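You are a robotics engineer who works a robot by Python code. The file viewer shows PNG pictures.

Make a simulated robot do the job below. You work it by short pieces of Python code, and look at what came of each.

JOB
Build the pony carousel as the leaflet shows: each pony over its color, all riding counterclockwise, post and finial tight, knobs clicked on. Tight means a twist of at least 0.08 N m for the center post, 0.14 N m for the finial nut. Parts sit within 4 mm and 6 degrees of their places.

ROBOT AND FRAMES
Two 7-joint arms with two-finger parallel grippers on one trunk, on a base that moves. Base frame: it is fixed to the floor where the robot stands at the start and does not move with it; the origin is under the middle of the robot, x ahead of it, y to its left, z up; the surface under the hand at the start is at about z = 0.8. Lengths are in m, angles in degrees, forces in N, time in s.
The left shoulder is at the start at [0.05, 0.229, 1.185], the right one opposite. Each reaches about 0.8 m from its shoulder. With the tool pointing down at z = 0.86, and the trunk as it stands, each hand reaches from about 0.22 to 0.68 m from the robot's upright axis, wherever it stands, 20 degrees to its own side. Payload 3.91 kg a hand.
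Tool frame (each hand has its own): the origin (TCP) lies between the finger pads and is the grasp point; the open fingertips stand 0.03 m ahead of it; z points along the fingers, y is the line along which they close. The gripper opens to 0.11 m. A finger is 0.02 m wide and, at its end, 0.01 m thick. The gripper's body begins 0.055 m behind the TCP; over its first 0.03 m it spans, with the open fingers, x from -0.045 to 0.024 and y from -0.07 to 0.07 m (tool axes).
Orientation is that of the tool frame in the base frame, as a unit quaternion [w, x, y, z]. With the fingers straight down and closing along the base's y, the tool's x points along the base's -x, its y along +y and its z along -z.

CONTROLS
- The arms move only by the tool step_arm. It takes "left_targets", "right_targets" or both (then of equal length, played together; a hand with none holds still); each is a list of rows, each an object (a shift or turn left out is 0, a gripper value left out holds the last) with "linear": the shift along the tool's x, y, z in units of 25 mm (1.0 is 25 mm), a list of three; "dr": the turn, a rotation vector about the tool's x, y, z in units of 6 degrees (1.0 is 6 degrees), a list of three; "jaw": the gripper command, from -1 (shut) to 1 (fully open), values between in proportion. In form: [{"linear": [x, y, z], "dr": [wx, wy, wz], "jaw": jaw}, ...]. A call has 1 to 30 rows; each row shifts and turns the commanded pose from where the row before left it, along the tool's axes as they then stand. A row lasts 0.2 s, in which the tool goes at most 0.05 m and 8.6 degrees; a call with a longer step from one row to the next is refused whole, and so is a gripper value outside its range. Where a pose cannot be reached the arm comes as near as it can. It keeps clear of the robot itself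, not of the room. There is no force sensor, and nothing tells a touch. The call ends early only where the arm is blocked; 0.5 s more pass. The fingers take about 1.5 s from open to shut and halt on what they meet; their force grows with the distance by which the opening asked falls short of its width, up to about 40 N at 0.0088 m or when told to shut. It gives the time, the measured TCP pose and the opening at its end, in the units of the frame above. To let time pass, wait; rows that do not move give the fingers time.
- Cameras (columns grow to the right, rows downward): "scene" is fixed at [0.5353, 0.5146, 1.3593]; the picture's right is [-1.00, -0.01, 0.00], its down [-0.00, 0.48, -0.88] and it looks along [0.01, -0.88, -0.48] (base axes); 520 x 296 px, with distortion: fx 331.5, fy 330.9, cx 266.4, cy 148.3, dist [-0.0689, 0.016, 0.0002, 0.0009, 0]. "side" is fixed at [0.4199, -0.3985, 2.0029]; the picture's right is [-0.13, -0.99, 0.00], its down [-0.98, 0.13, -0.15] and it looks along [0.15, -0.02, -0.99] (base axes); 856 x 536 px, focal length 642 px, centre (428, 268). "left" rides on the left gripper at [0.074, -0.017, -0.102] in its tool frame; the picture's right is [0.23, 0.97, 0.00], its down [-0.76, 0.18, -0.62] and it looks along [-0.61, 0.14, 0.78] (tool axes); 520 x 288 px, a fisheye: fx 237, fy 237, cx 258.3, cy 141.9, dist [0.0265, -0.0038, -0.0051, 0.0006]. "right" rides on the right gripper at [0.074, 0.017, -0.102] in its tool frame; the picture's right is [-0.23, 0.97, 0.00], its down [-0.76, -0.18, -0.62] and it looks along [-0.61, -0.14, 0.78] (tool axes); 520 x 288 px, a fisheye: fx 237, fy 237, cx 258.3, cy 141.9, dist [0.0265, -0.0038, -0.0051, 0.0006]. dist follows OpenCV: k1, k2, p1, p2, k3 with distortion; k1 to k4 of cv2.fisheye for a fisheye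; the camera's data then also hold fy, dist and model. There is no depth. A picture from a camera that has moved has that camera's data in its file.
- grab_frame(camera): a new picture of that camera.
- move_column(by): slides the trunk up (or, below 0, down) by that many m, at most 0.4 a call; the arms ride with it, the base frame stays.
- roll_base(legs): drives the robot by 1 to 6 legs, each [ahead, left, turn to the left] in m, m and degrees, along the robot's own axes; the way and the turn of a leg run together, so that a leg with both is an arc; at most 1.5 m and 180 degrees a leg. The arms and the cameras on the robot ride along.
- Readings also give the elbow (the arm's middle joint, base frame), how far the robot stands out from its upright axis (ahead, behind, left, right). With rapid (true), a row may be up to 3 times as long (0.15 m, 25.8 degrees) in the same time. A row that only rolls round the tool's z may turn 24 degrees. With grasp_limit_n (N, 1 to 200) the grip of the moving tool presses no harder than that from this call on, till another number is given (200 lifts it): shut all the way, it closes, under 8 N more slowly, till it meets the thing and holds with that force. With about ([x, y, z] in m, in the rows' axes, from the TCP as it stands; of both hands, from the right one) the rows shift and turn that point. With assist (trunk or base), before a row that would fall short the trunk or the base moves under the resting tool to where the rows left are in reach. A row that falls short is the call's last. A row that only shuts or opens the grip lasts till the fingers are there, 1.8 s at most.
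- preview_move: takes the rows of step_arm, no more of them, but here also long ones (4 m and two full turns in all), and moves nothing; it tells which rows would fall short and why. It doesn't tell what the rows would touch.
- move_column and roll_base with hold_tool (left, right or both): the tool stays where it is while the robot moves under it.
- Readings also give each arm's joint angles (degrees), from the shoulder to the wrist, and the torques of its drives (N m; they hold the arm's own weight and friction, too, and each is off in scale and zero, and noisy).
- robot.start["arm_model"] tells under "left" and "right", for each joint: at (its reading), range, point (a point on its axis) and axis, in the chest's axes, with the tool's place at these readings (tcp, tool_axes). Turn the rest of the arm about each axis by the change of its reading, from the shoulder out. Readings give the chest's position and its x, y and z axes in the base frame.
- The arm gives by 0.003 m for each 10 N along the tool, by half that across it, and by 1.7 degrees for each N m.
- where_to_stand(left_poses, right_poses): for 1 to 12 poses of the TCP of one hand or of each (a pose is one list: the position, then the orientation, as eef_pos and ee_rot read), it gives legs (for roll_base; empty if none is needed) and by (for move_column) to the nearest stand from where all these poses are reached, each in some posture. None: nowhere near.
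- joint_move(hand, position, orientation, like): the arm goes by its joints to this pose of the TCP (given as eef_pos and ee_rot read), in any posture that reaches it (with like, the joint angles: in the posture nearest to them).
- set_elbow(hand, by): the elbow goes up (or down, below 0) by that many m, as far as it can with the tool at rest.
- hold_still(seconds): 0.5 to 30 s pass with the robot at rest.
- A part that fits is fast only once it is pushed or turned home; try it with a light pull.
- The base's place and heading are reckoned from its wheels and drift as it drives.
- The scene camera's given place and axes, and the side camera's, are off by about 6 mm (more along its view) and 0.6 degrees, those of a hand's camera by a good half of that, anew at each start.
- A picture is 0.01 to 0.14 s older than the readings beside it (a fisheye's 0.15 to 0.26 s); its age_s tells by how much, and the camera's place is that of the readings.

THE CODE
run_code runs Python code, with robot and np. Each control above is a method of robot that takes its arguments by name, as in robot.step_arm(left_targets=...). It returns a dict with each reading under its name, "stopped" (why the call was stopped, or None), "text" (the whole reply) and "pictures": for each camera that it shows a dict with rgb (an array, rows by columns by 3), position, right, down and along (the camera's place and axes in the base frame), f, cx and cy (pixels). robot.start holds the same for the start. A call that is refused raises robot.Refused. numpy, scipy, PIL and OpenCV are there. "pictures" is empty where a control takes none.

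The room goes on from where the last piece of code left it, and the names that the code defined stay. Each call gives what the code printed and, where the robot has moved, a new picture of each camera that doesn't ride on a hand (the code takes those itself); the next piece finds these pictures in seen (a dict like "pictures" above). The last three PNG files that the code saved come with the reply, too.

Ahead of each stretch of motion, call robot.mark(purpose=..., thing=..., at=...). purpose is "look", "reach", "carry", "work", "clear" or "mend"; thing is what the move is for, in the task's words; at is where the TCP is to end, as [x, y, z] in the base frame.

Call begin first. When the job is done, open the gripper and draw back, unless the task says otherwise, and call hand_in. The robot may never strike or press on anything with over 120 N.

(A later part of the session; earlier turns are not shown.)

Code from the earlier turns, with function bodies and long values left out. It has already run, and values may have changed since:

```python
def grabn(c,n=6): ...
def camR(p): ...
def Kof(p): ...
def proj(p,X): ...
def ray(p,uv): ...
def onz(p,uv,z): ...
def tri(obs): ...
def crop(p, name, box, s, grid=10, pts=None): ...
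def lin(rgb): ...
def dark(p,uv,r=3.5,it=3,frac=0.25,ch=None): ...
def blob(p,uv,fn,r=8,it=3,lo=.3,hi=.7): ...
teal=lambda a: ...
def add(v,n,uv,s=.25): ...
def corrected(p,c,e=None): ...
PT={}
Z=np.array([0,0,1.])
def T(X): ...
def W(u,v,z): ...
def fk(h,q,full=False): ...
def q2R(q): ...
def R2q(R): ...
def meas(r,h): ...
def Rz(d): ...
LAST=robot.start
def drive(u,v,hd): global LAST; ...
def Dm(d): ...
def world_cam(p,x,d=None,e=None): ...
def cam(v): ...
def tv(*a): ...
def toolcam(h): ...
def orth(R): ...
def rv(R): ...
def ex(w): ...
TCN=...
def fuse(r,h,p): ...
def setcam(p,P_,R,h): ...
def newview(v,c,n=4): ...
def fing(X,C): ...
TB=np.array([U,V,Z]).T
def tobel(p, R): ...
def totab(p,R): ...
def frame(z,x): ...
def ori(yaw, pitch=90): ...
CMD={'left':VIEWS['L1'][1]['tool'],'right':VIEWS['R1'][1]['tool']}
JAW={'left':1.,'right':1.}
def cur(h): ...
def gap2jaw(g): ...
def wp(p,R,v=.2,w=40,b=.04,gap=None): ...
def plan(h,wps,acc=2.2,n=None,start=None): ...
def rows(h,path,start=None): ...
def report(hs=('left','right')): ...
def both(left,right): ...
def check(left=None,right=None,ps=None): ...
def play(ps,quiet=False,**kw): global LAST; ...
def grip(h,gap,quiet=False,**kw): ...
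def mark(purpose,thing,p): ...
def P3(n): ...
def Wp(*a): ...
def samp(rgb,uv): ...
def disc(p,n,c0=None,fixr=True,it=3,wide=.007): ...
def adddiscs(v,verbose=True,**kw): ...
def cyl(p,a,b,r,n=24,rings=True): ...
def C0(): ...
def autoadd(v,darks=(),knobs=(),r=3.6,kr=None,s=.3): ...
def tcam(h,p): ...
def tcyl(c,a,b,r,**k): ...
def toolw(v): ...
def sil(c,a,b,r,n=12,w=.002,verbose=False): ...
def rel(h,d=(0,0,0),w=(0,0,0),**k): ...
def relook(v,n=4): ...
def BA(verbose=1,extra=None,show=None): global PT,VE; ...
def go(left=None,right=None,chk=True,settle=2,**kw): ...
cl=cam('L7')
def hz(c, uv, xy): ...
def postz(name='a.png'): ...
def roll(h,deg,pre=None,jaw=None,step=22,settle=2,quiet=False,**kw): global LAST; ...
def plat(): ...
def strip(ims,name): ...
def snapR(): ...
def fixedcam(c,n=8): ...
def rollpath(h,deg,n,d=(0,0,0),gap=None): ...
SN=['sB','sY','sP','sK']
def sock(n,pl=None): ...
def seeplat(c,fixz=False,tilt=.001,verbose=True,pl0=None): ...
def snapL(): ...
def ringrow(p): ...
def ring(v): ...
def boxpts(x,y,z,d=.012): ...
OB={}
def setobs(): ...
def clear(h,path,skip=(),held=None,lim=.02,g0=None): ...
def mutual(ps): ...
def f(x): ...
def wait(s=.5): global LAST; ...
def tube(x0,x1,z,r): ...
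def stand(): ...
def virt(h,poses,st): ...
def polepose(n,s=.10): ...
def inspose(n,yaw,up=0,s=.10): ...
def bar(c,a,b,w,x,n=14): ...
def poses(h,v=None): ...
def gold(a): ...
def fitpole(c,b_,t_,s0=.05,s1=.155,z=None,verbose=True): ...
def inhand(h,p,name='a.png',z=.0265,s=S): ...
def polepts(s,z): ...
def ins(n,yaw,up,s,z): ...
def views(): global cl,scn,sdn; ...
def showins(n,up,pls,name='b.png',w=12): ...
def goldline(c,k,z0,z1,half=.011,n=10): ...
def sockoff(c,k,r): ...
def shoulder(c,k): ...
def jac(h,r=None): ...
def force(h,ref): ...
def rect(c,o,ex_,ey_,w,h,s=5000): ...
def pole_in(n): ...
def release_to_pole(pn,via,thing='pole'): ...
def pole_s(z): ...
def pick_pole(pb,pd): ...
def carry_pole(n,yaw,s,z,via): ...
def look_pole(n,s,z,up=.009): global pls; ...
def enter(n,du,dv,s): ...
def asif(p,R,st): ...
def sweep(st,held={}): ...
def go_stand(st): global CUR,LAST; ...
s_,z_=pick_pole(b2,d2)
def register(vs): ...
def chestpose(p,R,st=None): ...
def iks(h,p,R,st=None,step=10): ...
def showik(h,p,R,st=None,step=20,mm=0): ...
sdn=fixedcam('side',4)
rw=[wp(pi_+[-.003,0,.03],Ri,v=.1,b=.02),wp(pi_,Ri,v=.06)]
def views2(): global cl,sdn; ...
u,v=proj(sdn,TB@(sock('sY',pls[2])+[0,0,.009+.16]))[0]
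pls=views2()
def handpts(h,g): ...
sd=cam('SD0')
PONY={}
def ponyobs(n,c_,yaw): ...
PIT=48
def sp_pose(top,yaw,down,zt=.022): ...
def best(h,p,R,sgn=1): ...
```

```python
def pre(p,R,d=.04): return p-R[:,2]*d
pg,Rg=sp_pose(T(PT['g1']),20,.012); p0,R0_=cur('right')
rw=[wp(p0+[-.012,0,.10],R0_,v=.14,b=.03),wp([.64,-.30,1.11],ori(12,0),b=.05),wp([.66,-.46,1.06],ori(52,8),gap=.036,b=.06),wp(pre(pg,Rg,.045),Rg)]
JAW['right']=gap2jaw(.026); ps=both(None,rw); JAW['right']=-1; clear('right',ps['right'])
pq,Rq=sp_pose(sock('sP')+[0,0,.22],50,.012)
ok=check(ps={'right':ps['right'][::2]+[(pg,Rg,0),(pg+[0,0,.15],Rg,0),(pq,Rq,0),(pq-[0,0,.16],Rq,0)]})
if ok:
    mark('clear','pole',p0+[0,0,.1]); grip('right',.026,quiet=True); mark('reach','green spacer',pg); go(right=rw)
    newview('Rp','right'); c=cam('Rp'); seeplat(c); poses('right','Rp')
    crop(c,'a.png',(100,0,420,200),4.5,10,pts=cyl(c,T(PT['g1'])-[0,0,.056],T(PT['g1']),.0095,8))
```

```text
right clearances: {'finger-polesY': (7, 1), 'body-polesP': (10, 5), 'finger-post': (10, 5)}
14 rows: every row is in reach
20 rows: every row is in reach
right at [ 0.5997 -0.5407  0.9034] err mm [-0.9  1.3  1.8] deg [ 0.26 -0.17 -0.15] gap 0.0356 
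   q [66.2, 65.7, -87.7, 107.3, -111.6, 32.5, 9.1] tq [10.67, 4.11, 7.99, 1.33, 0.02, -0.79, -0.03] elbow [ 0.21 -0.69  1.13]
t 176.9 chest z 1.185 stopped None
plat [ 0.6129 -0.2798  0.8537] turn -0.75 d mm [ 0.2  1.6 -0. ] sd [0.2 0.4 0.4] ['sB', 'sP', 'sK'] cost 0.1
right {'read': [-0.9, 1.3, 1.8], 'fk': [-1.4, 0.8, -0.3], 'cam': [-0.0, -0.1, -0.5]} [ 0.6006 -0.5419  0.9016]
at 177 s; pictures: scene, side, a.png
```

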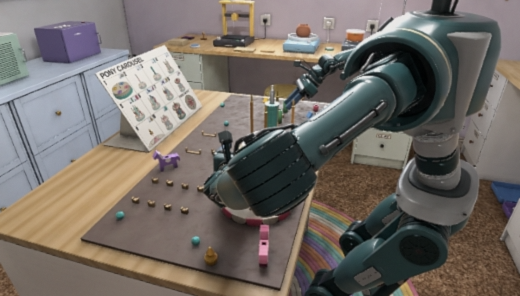

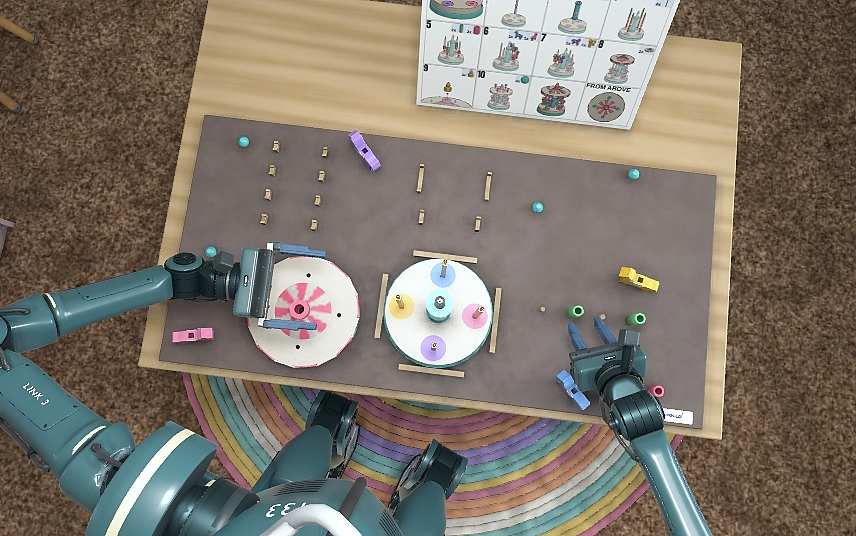

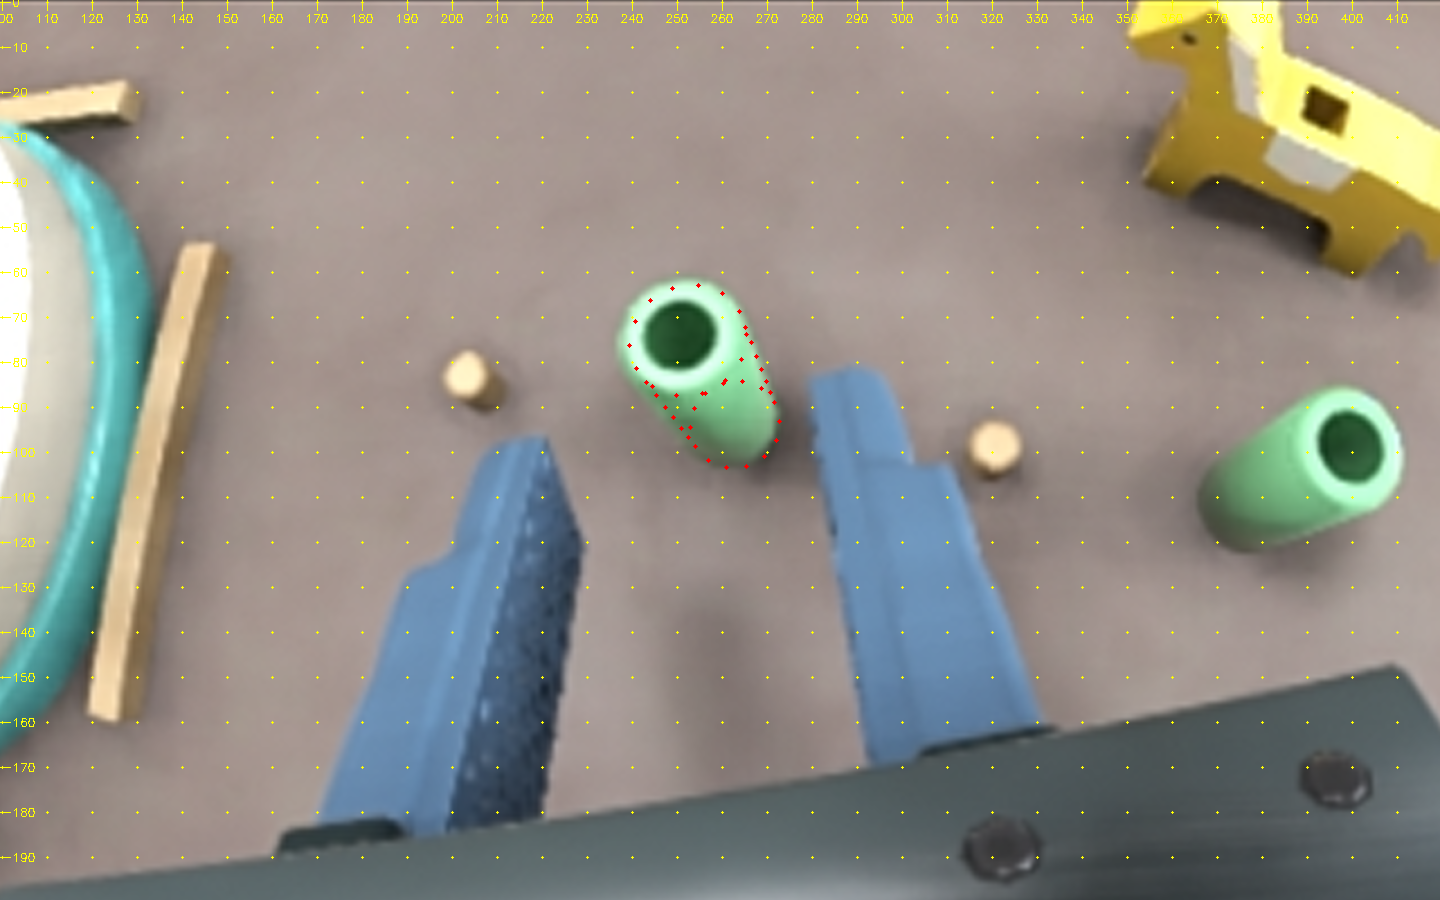

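```python
def holeuv(c,uv,r):
    g=c['rgb'].astype(float).mean(2); u,v=uv
    for i in range(4):
        y,x=np.mgrid[int(v-r*1.6):int(v+r*1.6)+2,int(u-r*1.6):int(u+r*1.6)+2]; y=np.clip(y,0,287); d=np.hypot(x-u,y-v); G=g[y,x]
        lo=np.percentile(G[d<r*.9],40); hi=np.percentile(G[(d>r*1.15)&(d<r*1.45)],60); w=np.clip(((hi-G)/(hi-lo)-.25)/.3,0,1)*(d<r*1.4)
        u,v=(w*x).sum()/w.sum(),(w*y).sum()/w.sum()
    return np.array([u,v]),np.sqrt(w.sum()/np.pi)
def findtop(c,X,r=.006):
    u0=proj(c,TB@X)[0]; d=np.linalg.norm(TB@X-c['position']); uv,rp=holeuv(c,u0,r/d*237); Y=T(onz(c,uv,X[2])[0]); print('top',Y.round(4),'moved',((Y-X)*1e3).round(1),'r mm',round(rp*d/237*1e3,2)); return Y
def err(h,v):  # true minus commanded position, from the readings
    o=poses(h,v); return .4*o['read']+.4*o['fk']+.2*o['cam']-o['cmd']
def grab_spacer(n,yaw,down,thing):
    c=cam('Rp'); top=findtop(c,T(PT[n])); p,R=sp_pose(top,yaw,down); e=T(toolw('Rp')[0])-cur('right')[0]; e=np.clip(e*.6,-.001,.001); e[2]=-.0003
    mark('reach',thing,p); go(right=[wp(p-e,R,v=.07)],chk=False,settle=0,quiet=True); grip('right',0,grasp_limit_n=20); OB.pop(n)
    return top
def inhand_top(down,name='a.png'):
    """top centre of the held spacer in the tool frame"""
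    c=tcam('right',grabn('right',3)); up=ori(0,PIT).T@Z; X0=np.array([0,0,.022])+up*down
    d=np.linalg.norm(X0-c['position']); uv,rp=holeuv(c,proj(c,X0)[0],.006/d*237); r_=ray(c,uv)[0]; X=c['position']+r_*((X0-c['position'])@up)/(r_@up)
    print('in hand',((X-X0)*1e3).round(1),'r',round(rp*d/237*1e3,2)); return X,c,uv
top=grab_spacer('g1',20,.012,'green spacer')
X,c,uv=inhand_top(.012); i1=crop(c,None,(200,40,310,150),6,10,pts=[uv])
mark('carry','green spacer',sock('sP')+[0,0,.06])
go(right=[rel('right',(0,0,.035),v=.07)],chk=False,settle=0)
X,c,uv=inhand_top(.012); strip([i1,crop(c,None,(200,40,310,150),6,10,pts=[uv])],'a.png')
```

```text
top [ 0.6433 -0.5253  0.8638] moved [0.5 1.3 0. ] r mm 5.91
right at [ 0.6296 -0.5305  0.869 ] err mm [-0.3  0.4  0.5] deg [ 0.16  0.18 -0.14] gap 0.0187 
   q [63.7, 58.0, -88.0, 99.2, -114.2, 30.8, 9.8] tq [12.1, 3.51, 8.19, 1.6, 0.01, -0.71, 0.02] elbow [ 0.25 -0.68  1.11]
t 179.5 chest z 1.185 stopped None
in hand [-0.7  0.4 -0.7] r 6.31
right at [ 0.6301 -0.5306  0.9028] err mm [ 0.3  0.2 -0.7] deg [ 0.12  0.28 -0.14] gap 0.0187 
   q [68.1, 59.9, -87.9, 102.4, -111.1, 34.4, 9.8] tq [12.64, 3.46, 8.51, 1.41, 0.06, -0.73, -0.04] elbow [ 0.24 -0.68  1.12]
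t 180.7 chest z 1.1855 stopped None
in hand [-0.7  0.4 -0.7] r 6.32
at 181 s; pictures: scene, side, a.png
```

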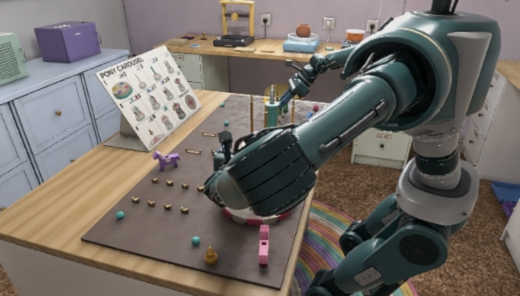

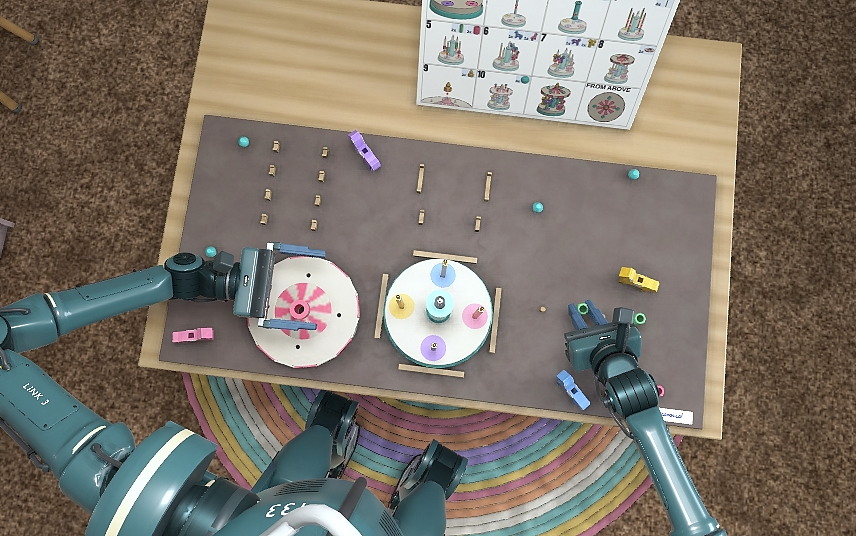

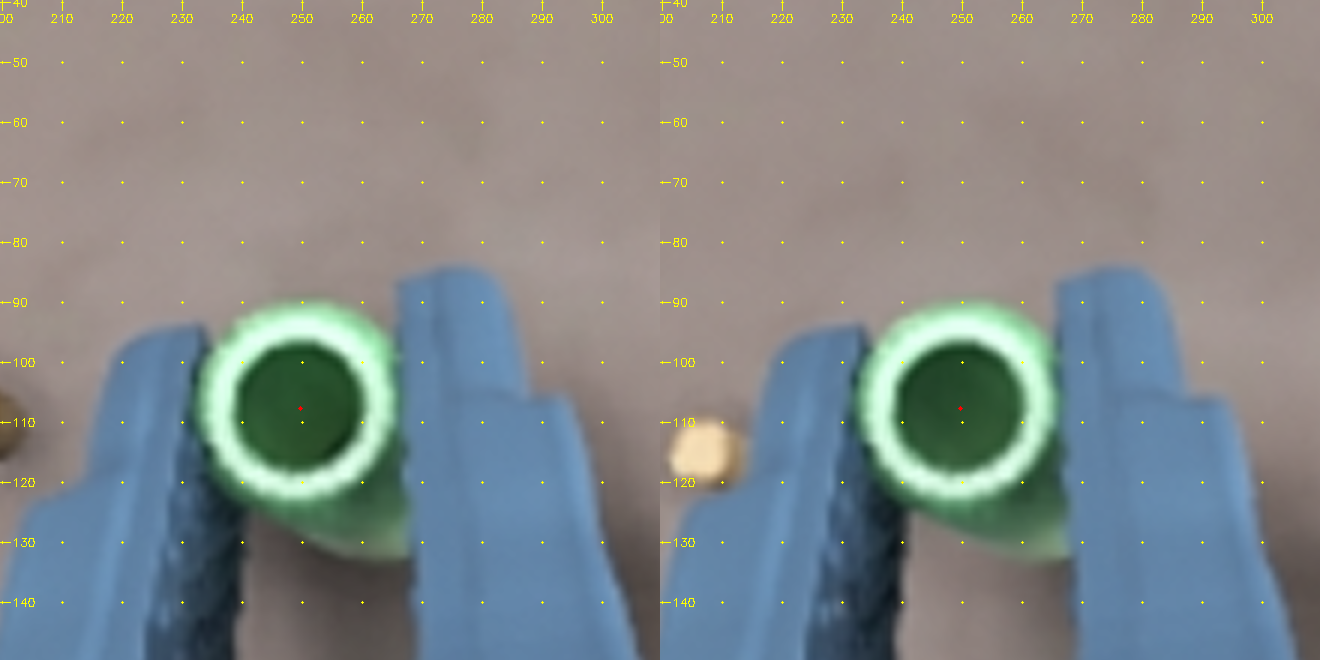

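```python
def sp_pts(X,L):
    R=ori(0,PIT); A=np.linspace(0,6.283,12,endpoint=False); return np.array([X+R.T@[.01*np.cos(a),.01*np.sin(a),-z] for a in A for z in np.linspace(0,L,6)])
def over_pole(n,yaw,X,L,via,thing):
    R=ori(yaw,PIT); p=sock(n)+[0,0,.155+.006+L]-R@X
    rw=via+[wp(p+[0,0,.012],R,b=.01),wp(p,R,v=.05)]; ps=both(None,rw); b=clear('right',ps['right'],held=sp_pts(X,L)); mutual(ps)
    assert all(d>.004 for k,(d,i) in b.items() if i>0); mark('carry',thing,p); go(right=rw); return aim(n,X,L)
def aim(n,X,L,h='right'):
    newview('Rq',h,5); c=cam('Rq'); pl=seeplat(c); poses(h,'Rq'); P_,R=toolw('Rq'); top=T(P_+R@X); k=sock(n,pl)
    d=k-top; print('pole minus part',(d[:2]*1e3).round(1),'bottom above tip',round((top[2]-L-pl[2]-.155)*1e3,1))
    pts=[sock(m,pl)+[0,0,z] for m in SN for z in(0,.135,.155)]+[pl[:3]+[0,0,.194]]
    crop(c,'a.png',(130,0,380,180),5,10,pts=proj(c,Wp(*pts))); return d
dd=over_pole('sP',50,X,.056,[wp([.60,-.47,1.07],ori(38,PIT),b=.06)],'green spacer')
```

```text
right clearances: {'held-polesP': (8, 12)}
hands apart 208 at row 12
13 rows: every row is in reach
right at [ 0.5369 -0.2909  1.0766] err mm [-0.8 -0.1  1.6] deg [ 0.17  0.01 -0.02] gap 0.0187 
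   q [88.8, 45.6, -81.4, 131.7, -99.6, 56.4, 21.4] tq [11.26, 0.8, 7.4, -0.22, -0.07, -0.61, 0.0] elbow [ 0.33 -0.66  1.18]
t 183.7 chest z 1.1844 stopped None
plat [ 0.6126 -0.2798  0.8539] turn -0.54 d mm [-0.1  1.6  0.2] sd [0.4 0.4 0.9] ['sB', 'sY', 'sK'] cost 0.4
right {'read': [-0.8, -0.1, 1.6], 'fk': [-1.0, 0.8, 1.3], 'cam': [-0.6, -0.9, 1.6]} [ 0.5377 -0.2908  1.075 ]
pole minus part [0.6 1.7] bottom above tip 7.4
at 184 s; pictures: scene, side, a.png
```

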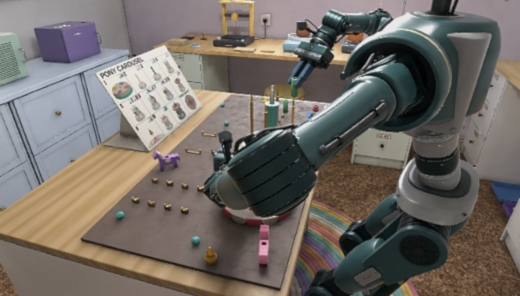

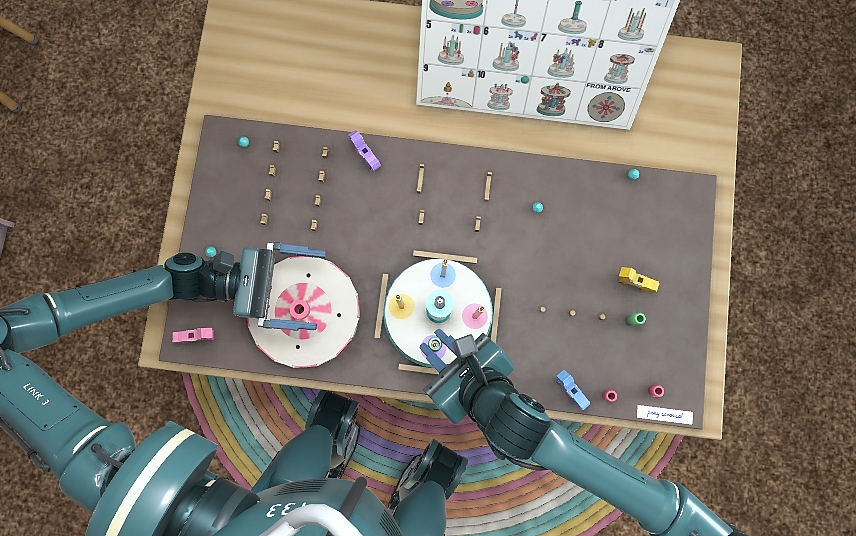

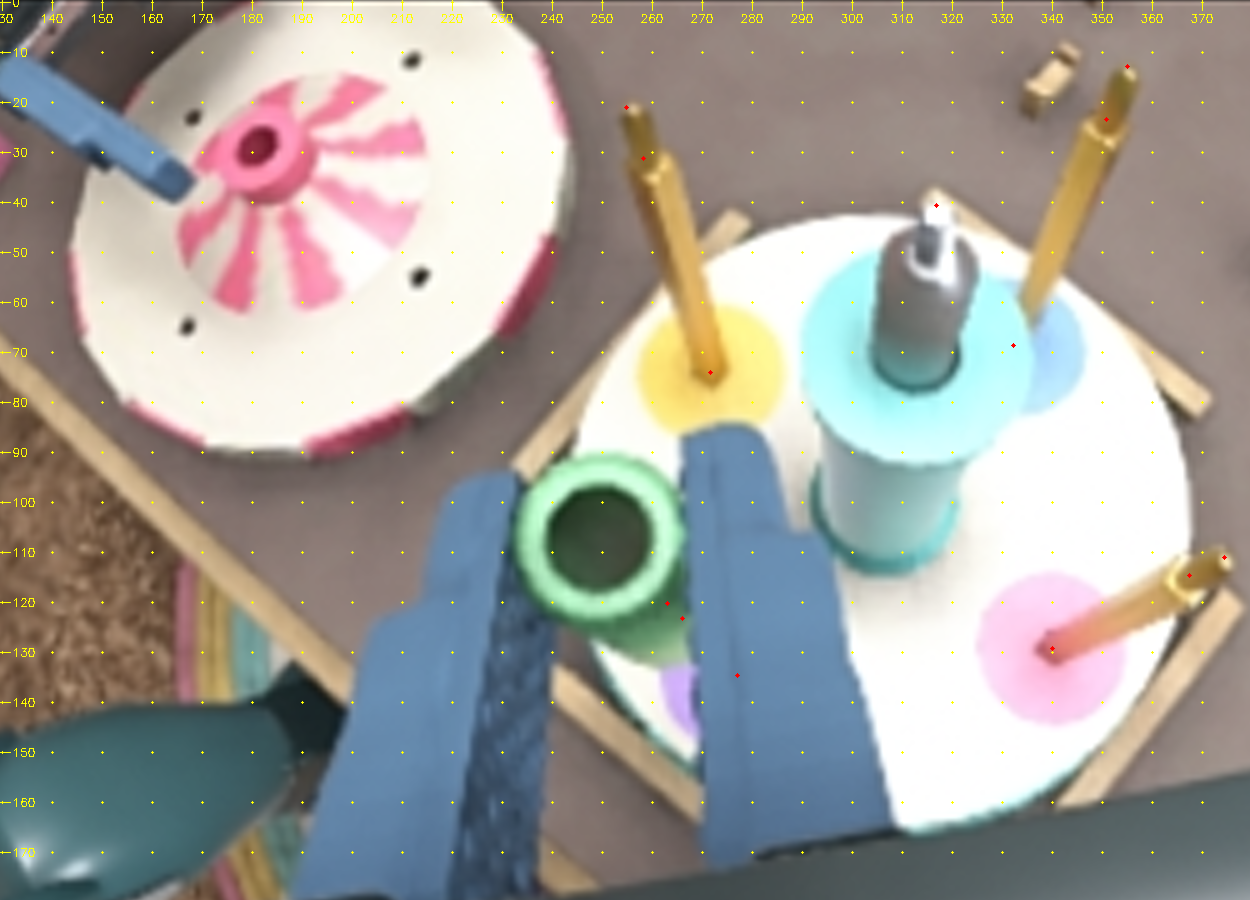

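```python
def thread(n,dd,L,thing,h='right',stop=.002):
    ref=LAST; p,R=cur(h); p=p+[dd[0],dd[1],0]; zb=p[2]-(.161-stop)
    mark('carry',thing,[p[0],p[1],zb])
    go(**{h:[wp(p-[0,0,.005],R,v=.03,b=.002),wp(p-[0,0,.034],R,v=.035)]},chk=False,settle=0,quiet=True)
    o=poses(h); F=force(h,ref); e=(o['read'][2]+o['fk'][2])/2-o['cmd'][2]; print('F',F)
    if e>.003 or F[2]>4: print('caught'); return False
    go(**{h:[wp([p[0],p[1],zb+.012],R,v=.09,b=.005),wp([p[0],p[1],zb],R,v=.03)]},settle=0); print('F',force(h,ref)); return True
ok=thread('sP',dd,.056,'green spacer')
def lookL(name='b.png',box=(190,0,340,130)):
    global cl
    newview('Lo','left',3); cl=cam('Lo'); crop(cl,name,box,6,10)
lookL(); inhand_top(.012)[0]
crop(grabn('right',2),'a.png',(190,40,330,170),5,10);
```

```text
right {'read': [0.1, 0.7, 1.4], 'fk': [-0.1, 1.1, 0.4]} [ 0.5383 -0.2891  1.041 ]
F [-0.3 -1.1  0.7]
10 rows: every row is in reach
right at [ 0.5368 -0.2881  0.9165] err mm [-1.6  1.   0.5] deg [ 0.17  0.01 -0.02] gap 0.0185 
   q [68.3, 44.4, -94.3, 125.9, -128.5, 43.5, 21.9] tq [11.09, 1.73, 7.28, 2.57, -0.04, -0.67, -0.01] elbow [ 0.32 -0.65  1.1 ]
t 187.6 chest z 1.1862 stopped None
F [ 5.7  3.5 -6.3]
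in hand [ 0.2 -1.2  0.2] r 7.28
at 188 s; pictures: scene, side, b.png, a.png
```

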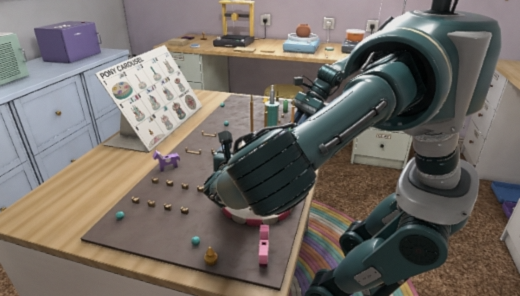

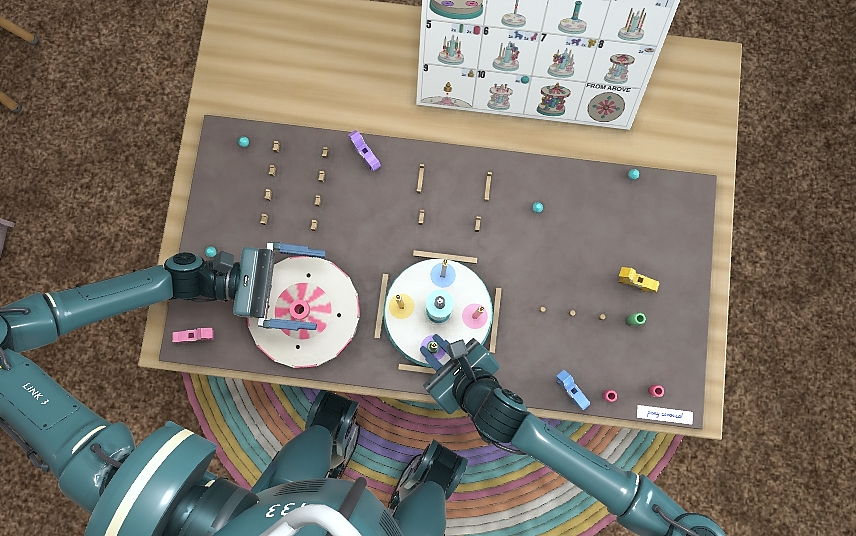

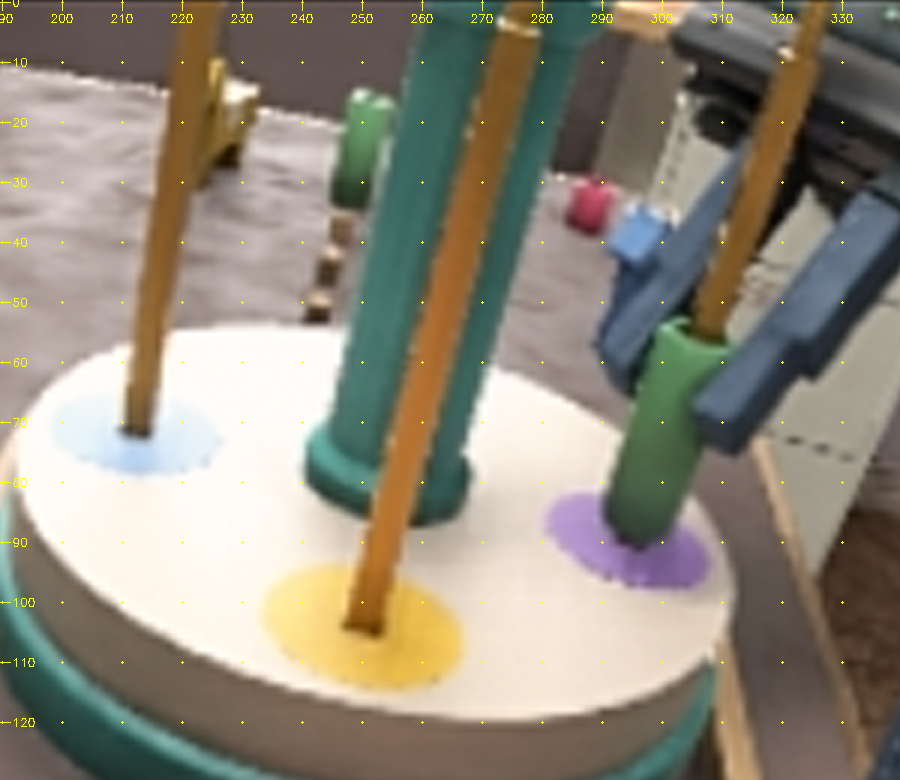

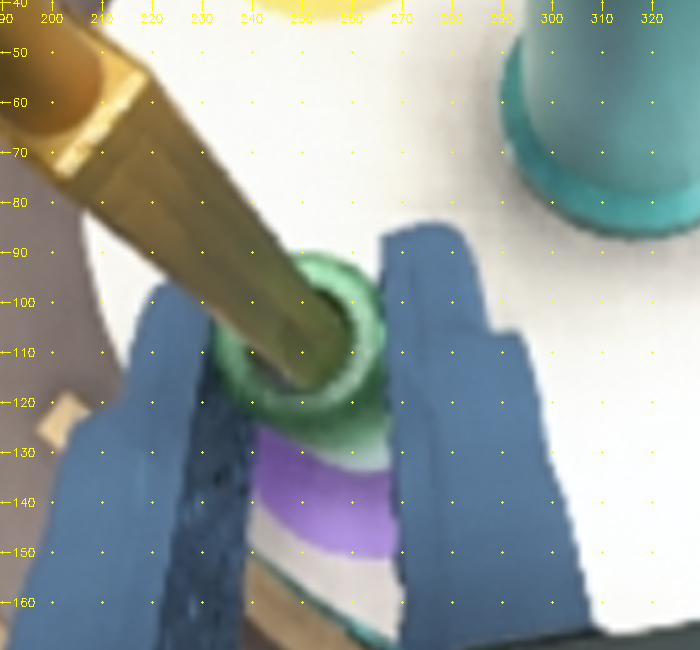

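```python
def to_spacer(n,yaw,down,via,thing,prev):
    mark('clear',prev,pre(*cur('right'),.04)); grip('right',.034,quiet=True)
    p0,R0_=cur('right'); pg,Rg=sp_pose(T(PT[n]),yaw,down)
    rw=[wp(pre(p0,R0_,.04),R0_,v=.12,b=.015)]+via+[wp(pre(pg,Rg,.04),Rg)]; ps=both(None,rw); b=clear('right',ps['right'])
    assert all(d>.004 for k,(d,i) in b.items()); mark('reach',thing,pg); go(right=rw,quiet=True); newview('Rp','right',3)
def do_carry(n,yaw,down,L,via,thing):
    global X
    X,c,uv=inhand_top(down); p0,R0_=cur('right')
    return over_pole(n,yaw,X,L,[wp(p0+[0,0,.05],R0_,v=.1,b=.022)]+via,thing)
k=sock('sP'); OB['spP']=(k[0],k[1],.01,.85,k[2]+.056)
to_spacer('g2',20,.012,[wp([.55,-.47,.95],ori(35,PIT),b=.06)],'green spacer','green spacer')
grab_spacer('g2',20,.012,'green spacer')
dd=do_carry('sB',108,.012,.056,[wp([.69,-.45,1.07],ori(75,PIT),b=.07)],'green spacer')
```

```text
right clearances: {'finger-sleeve': (15, 0), 'finger-polesP': (11, 0), 'finger-spP': (6, 0), 'finger-g2': (18, 12)}
14 rows: every row is in reach
top [ 0.6429 -0.6362  0.8638] moved [0.3 0.3 0. ] r mm 6.03
right at [ 0.6287 -0.6391  0.869 ] err mm [0.1 1.8 0.5] deg [ 0.29 -0.05  0.  ] gap 0.0176 
   q [66.8, 61.6, -89.8, 82.4, -76.2, 29.6, -31.7] tq [12.66, 3.91, 8.15, 0.94, 0.17, -0.61, 0.0] elbow [ 0.23 -0.68  1.12]
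t 193.8 chest z 1.187 stopped None
in hand [0.1 0.7 0.1] r 6.53
right clearances: {'held-mat': (3, 0), 'held-polesB': (8, 16)}
hands apart 215 at row 16
17 rows: every row is in reach
right at [ 0.6849 -0.2968  1.0764] err mm [ 2.4 -0.2  1.4] deg [-0.01 -0.15 -0.31] gap 0.0176 
   q [88.7, 12.7, -80.1, 57.7, -54.8, 90.0, -79.0] tq [17.59, -0.33, 7.17, 0.55, 0.49, -0.05, -0.01] elbow [ 0.45 -0.53  1.18]
t 197.7 chest z 1.1828 stopped None
plat [ 0.6131 -0.281   0.8537] turn -0.77 d mm [ 0.4  0.4 -0. ] sd [1.6 0.9 3. ] ['sY'] cost 0.0
right {'read': [2.4, -0.2, 1.4], 'fk': [1.6, -0.5, -0.3], 'cam': [2.5, -2.1, -0.9]} [ 0.6825 -0.2966  1.075 ]
pole minus part [-2.1  1.1] bottom above tip 6.7
at 198 s; pictures: scene, side, a.png
```

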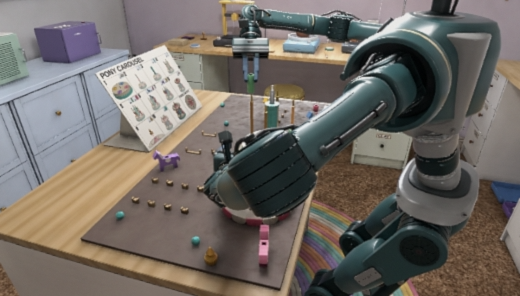

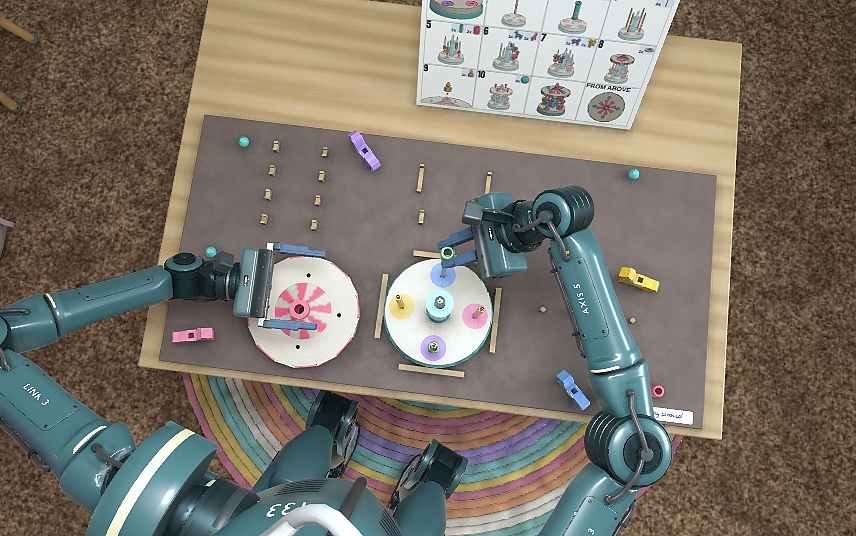

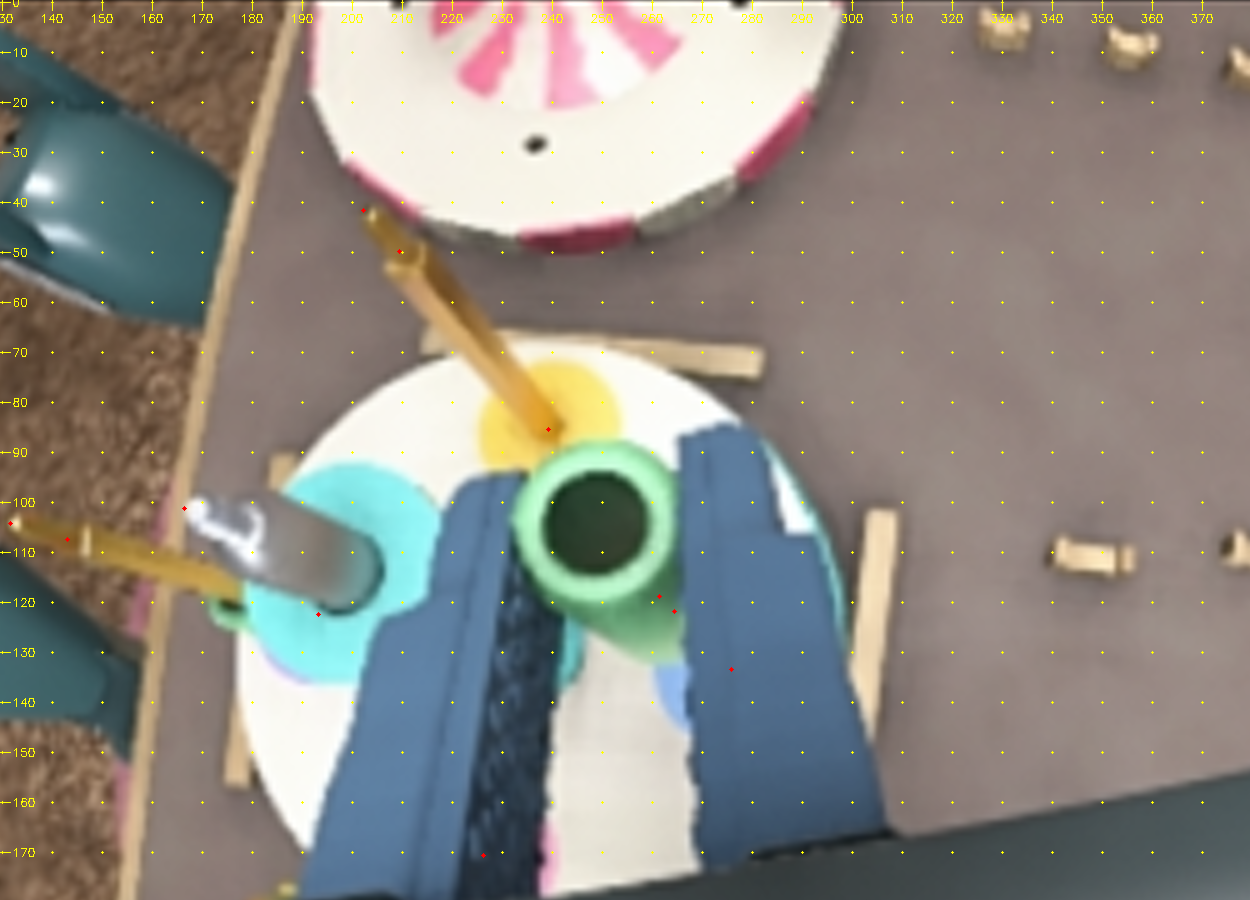

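```python
X,c,uv=inhand_top(.012); P_,R=toolw('Rq'); top=T(P_+R@X); print(top)
scn=fixedcam('scene',10); sdn=fixedcam('side',8); k=sock('sB')
sil(scn,k+[0,0,.166],k+[0,0,.195],.01,6,verbose=True); sil(scn,k+[0,0,.085],k+[0,0,.13],.0045,6,verbose=True)
def sidetop(k,z,r=.006):
    X0=np.array([k[0],k[1],z]); u0=proj(sdn,TB@X0)[0]; uv,rp=holeuv(sdn,u0,r/np.linalg.norm(TB@X0-sdn['position'])*642); print('side: part minus pole',((T(onz(sdn,uv,z)[0])-X0)*1e3).round(1)); return u0,uv
u0,uv=sidetop(k,top[2])
strip([crop(scn,None,(238,68,268,108),15,5,pts=cyl(scn,k+[0,0,.161],k+[0,0,.217],.01,5,False)),crop(sdn,None,(430,240,470,280),15,5,pts=[u0])],'a.png')
```

```text
in hand [0.7 0.3 0.6] r 6.14
[ 0.68042531 -0.28245423  1.07135417]
dir [-0.95 -0.31  0.  ] off [-2.4 -2.  -1.8 -1.8 -1.1 -0.7] r [10.5 10.7 10.9 11.  10.6  8.7] g [ 8.  8.  8.  9.  8. 17.]
dir [-0.95 -0.31  0.  ] off [-0.   0.2  0.3  0.4  0.4  0.4] r [4.4 4.5 4.4 4.4 4.5 4.4] g [75. 74. 72. 79. 76. 60.]
side: part minus pole [ 2.3 -2.2  0. ]
at 198 s; pictures: a.png
```

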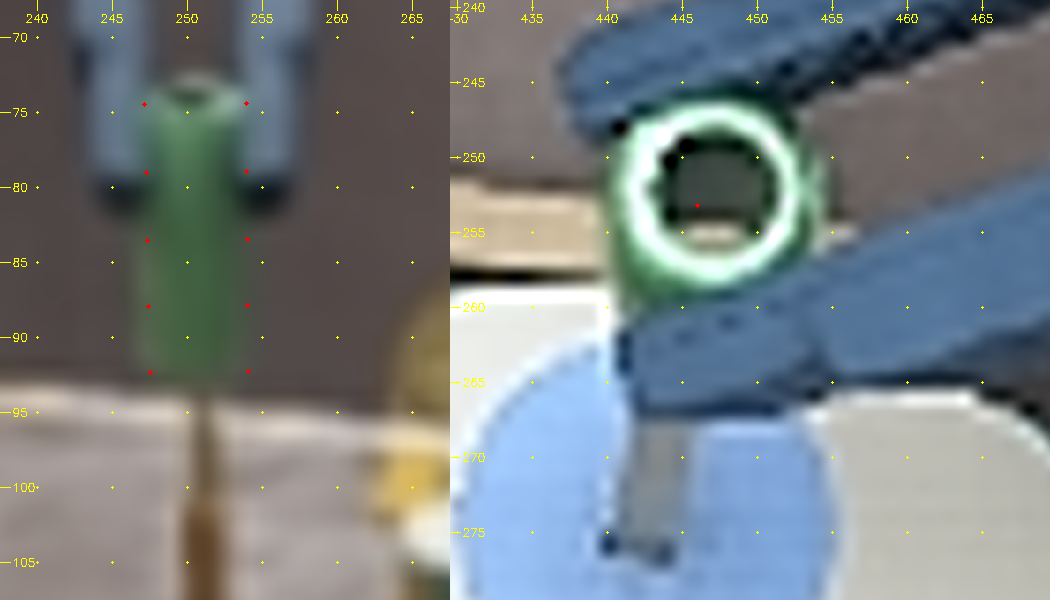

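```python
ok=thread('sB',np.array([-.0022,.0011]),.056,'green spacer')
lookL(); crop(grabn('right',2),'a.png',(190,40,330,170),4,10);
```

```text
right {'read': [1.1, 0.5, -0.3], 'fk': [1.6, -1.3, -1.6]} [ 0.6803 -0.2955  1.041 ]
F [-0.3 -0.1 -0.1]
10 rows: every row is in reach
right at [ 0.6823 -0.2935  0.9161] err mm [2.  2.  0.1] deg [-0.01 -0.15 -0.31] gap 0.0176 
   q [74.0, 10.5, -84.3, 52.5, -61.7, 80.5, -90.8] tq [17.51, -0.68, 6.4, 1.55, 0.46, -0.08, 0.02] elbow [ 0.44 -0.52  1.1 ]
t 201.5 chest z 1.1828 stopped None
F [ 0.4 -1.3  1.3]
at 202 s; pictures: scene, side, b.png, a.png
```

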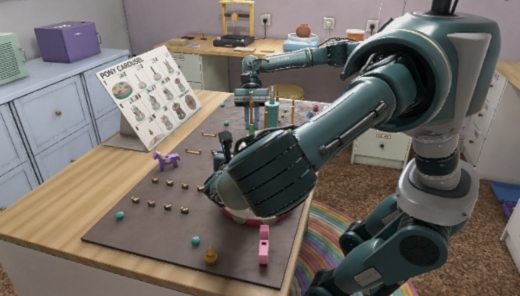

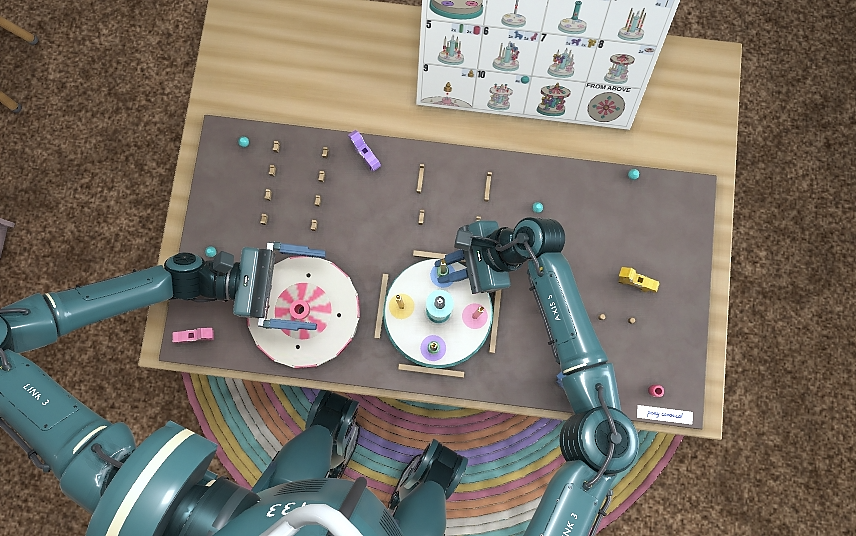

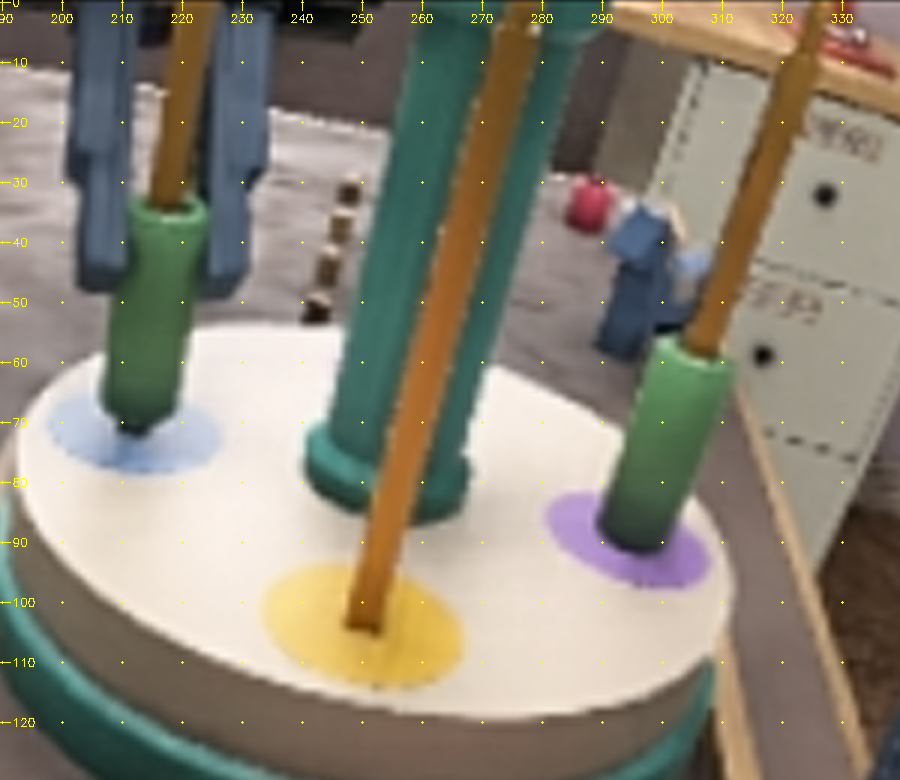

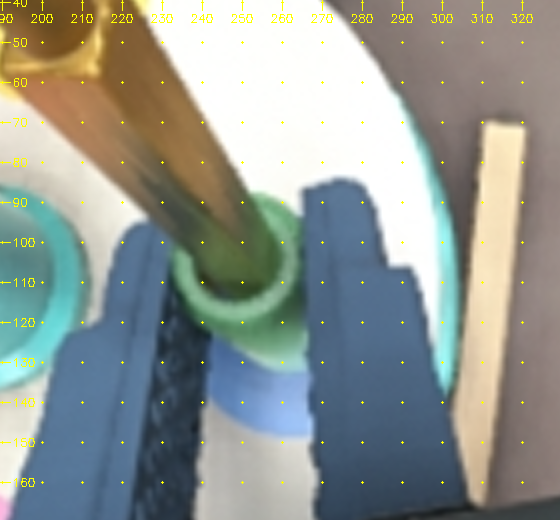

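```python
k=sock('sB'); OB['spB']=(k[0],k[1],.01,.85,k[2]+.056)
to_spacer('r2',5,.009,[wp([.67,-.46,.97],ori(75,PIT),b=.06),wp([.54,-.66,.93],ori(20,PIT),b=.04)],'red spacer','green spacer')
grab_spacer('r2',5,.009,'red spacer'); wait_=None
dd=do_carry('sY',-18,.009,.0265,[wp([.57,-.48,1.09],ori(10,PIT),b=.08),wp([.60,-.27,1.11],ori(-8,PIT),b=.04)],'red spacer')
```

```text
right clearances: {'finger-sleeve': (12, 0), 'finger-polesB': (9, 0), 'finger-spB': (5, 1), 'body-polesK': (16, 0), 'finger-r2': (20, 16)}
18 rows: every row is in reach
top [ 0.5205 -0.6877  0.8339] moved [-0.8 -0.   0. ] r mm 6.02
right at [ 0.5078 -0.688   0.8419] err mm [1.6 1.5 0.3] deg [ 0.07 -0.36 -0.33] gap 0.0195 
   q [57.9, 80.7, -92.6, 98.5, -96.1, 14.9, -6.6] tq [8.23, 6.53, 7.35, 1.02, 0.04, -0.71, 0.03] elbow [ 0.13 -0.69  1.15]
t 208.4 chest z 1.1875 stopped None
in hand [-1.2  0.8 -1.1] r 6.31
right clearances: {'finger-mat': (7, 0), 'held-mat': (3, 0), 'held-post': (15, 17), 'finger-post': (19, 17), 'held-polesY': (8, 20), 'finger-polesY': (11, 20)}
hands apart 131 at row 20
21 rows: every row is in reach
right at [ 0.6049 -0.2109  1.0481] err mm [ 3.5 -0.1 -0.4] deg [ 0.16 -0.22  0.11] gap 0.0195 
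   q [93.8, 1.3, -92.0, 111.3, -127.3, 100.2, 106.7] tq [12.43, 1.2, 7.87, 0.07, -0.35, 0.19, -0.04] elbow [ 0.47 -0.47  1.2 ]
t 213.1 chest z 1.1857 stopped None
plat [ 0.6147 -0.2809  0.8527] turn -0.67 d mm [ 2.   0.5 -1. ] sd [0.4 0.4 1. ] ['sB', 'sP', 'sK'] cost 0.2
right {'read': [3.5, -0.1, -0.4], 'fk': [2.6, -1.4, 0.6], 'cam': [2.3, -1.6, -1.8]} [ 0.6014 -0.2108  1.0485]
pole minus part [-1.3  1. ] bottom above tip 6.1
at 213 s; pictures: scene, side, a.png
```

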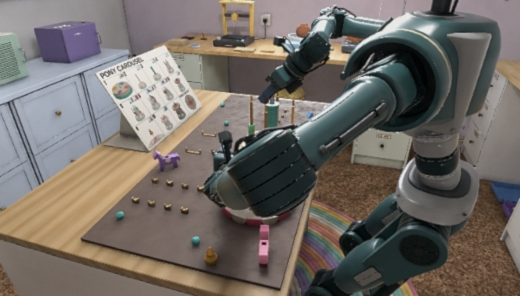

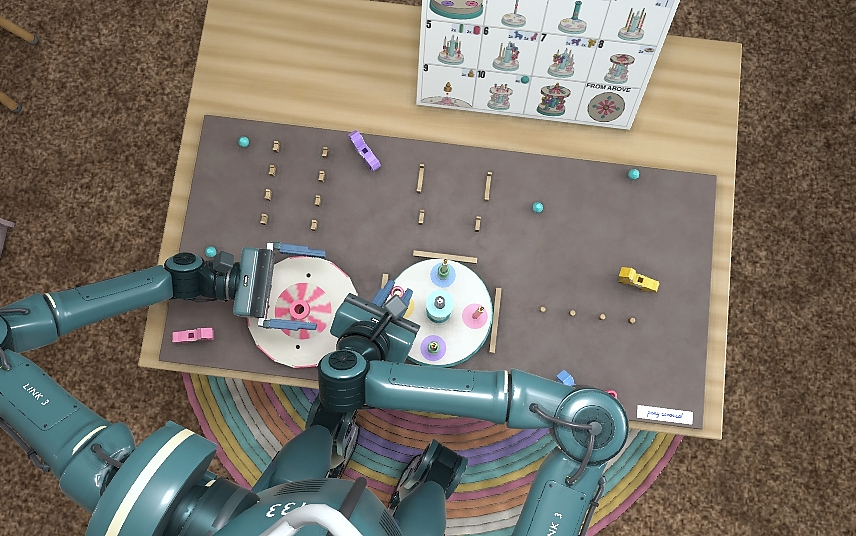

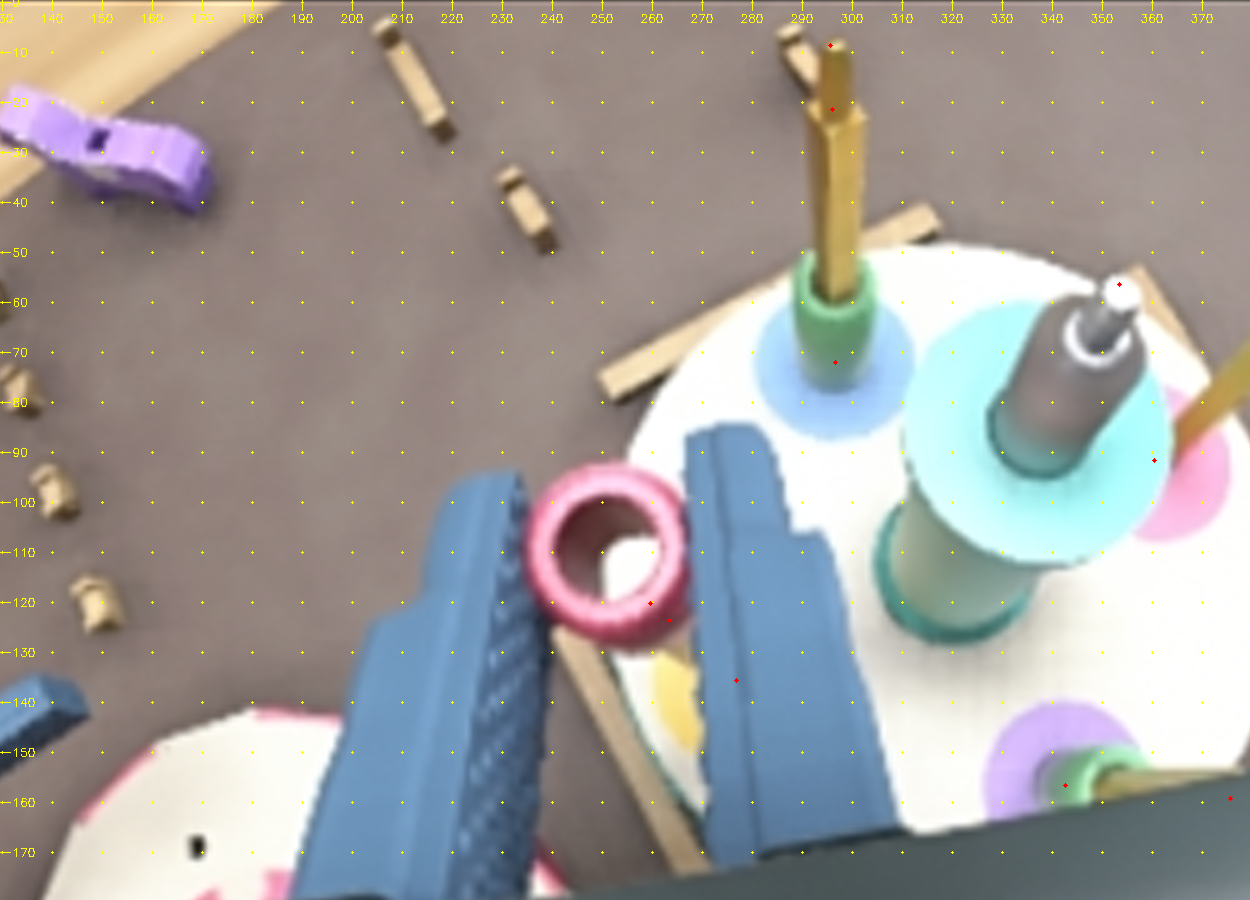

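```python
import inspect
ok=thread('sY',[-0.0013,0.0003],.0265,'red spacer',stop=.003); print(ok)
newview('Rq','right',3); c=cam('Rq'); crop(c,'a.png',(110,0,410,220),4,20)
```

```text
right {'read': [0.8, 1.0, -0.0], 'fk': [1.5, -0.1, 1.2]} [ 0.6001 -0.2105  1.0145]
F [-0.6 -0.1  0.4]
10 rows: every row is in reach
right at [ 0.6026 -0.2112  0.891 ] err mm [ 2.5 -0.8  0.5] deg [ 0.07 -0.16 -0.32] gap 0.0195 
   q [79.6, -1.3, -110.3, 104.1, -144.9, 90.0, 115.3] tq [12.74, -0.93, 7.39, 1.04, -0.4, 0.33, 0.0] elbow [ 0.47 -0.46  1.12]
t 217.0 chest z 1.1857 stopped None
F [ 2.7 -0.6 -3.1]
True
at 217 s; pictures: scene, side, a.png
```

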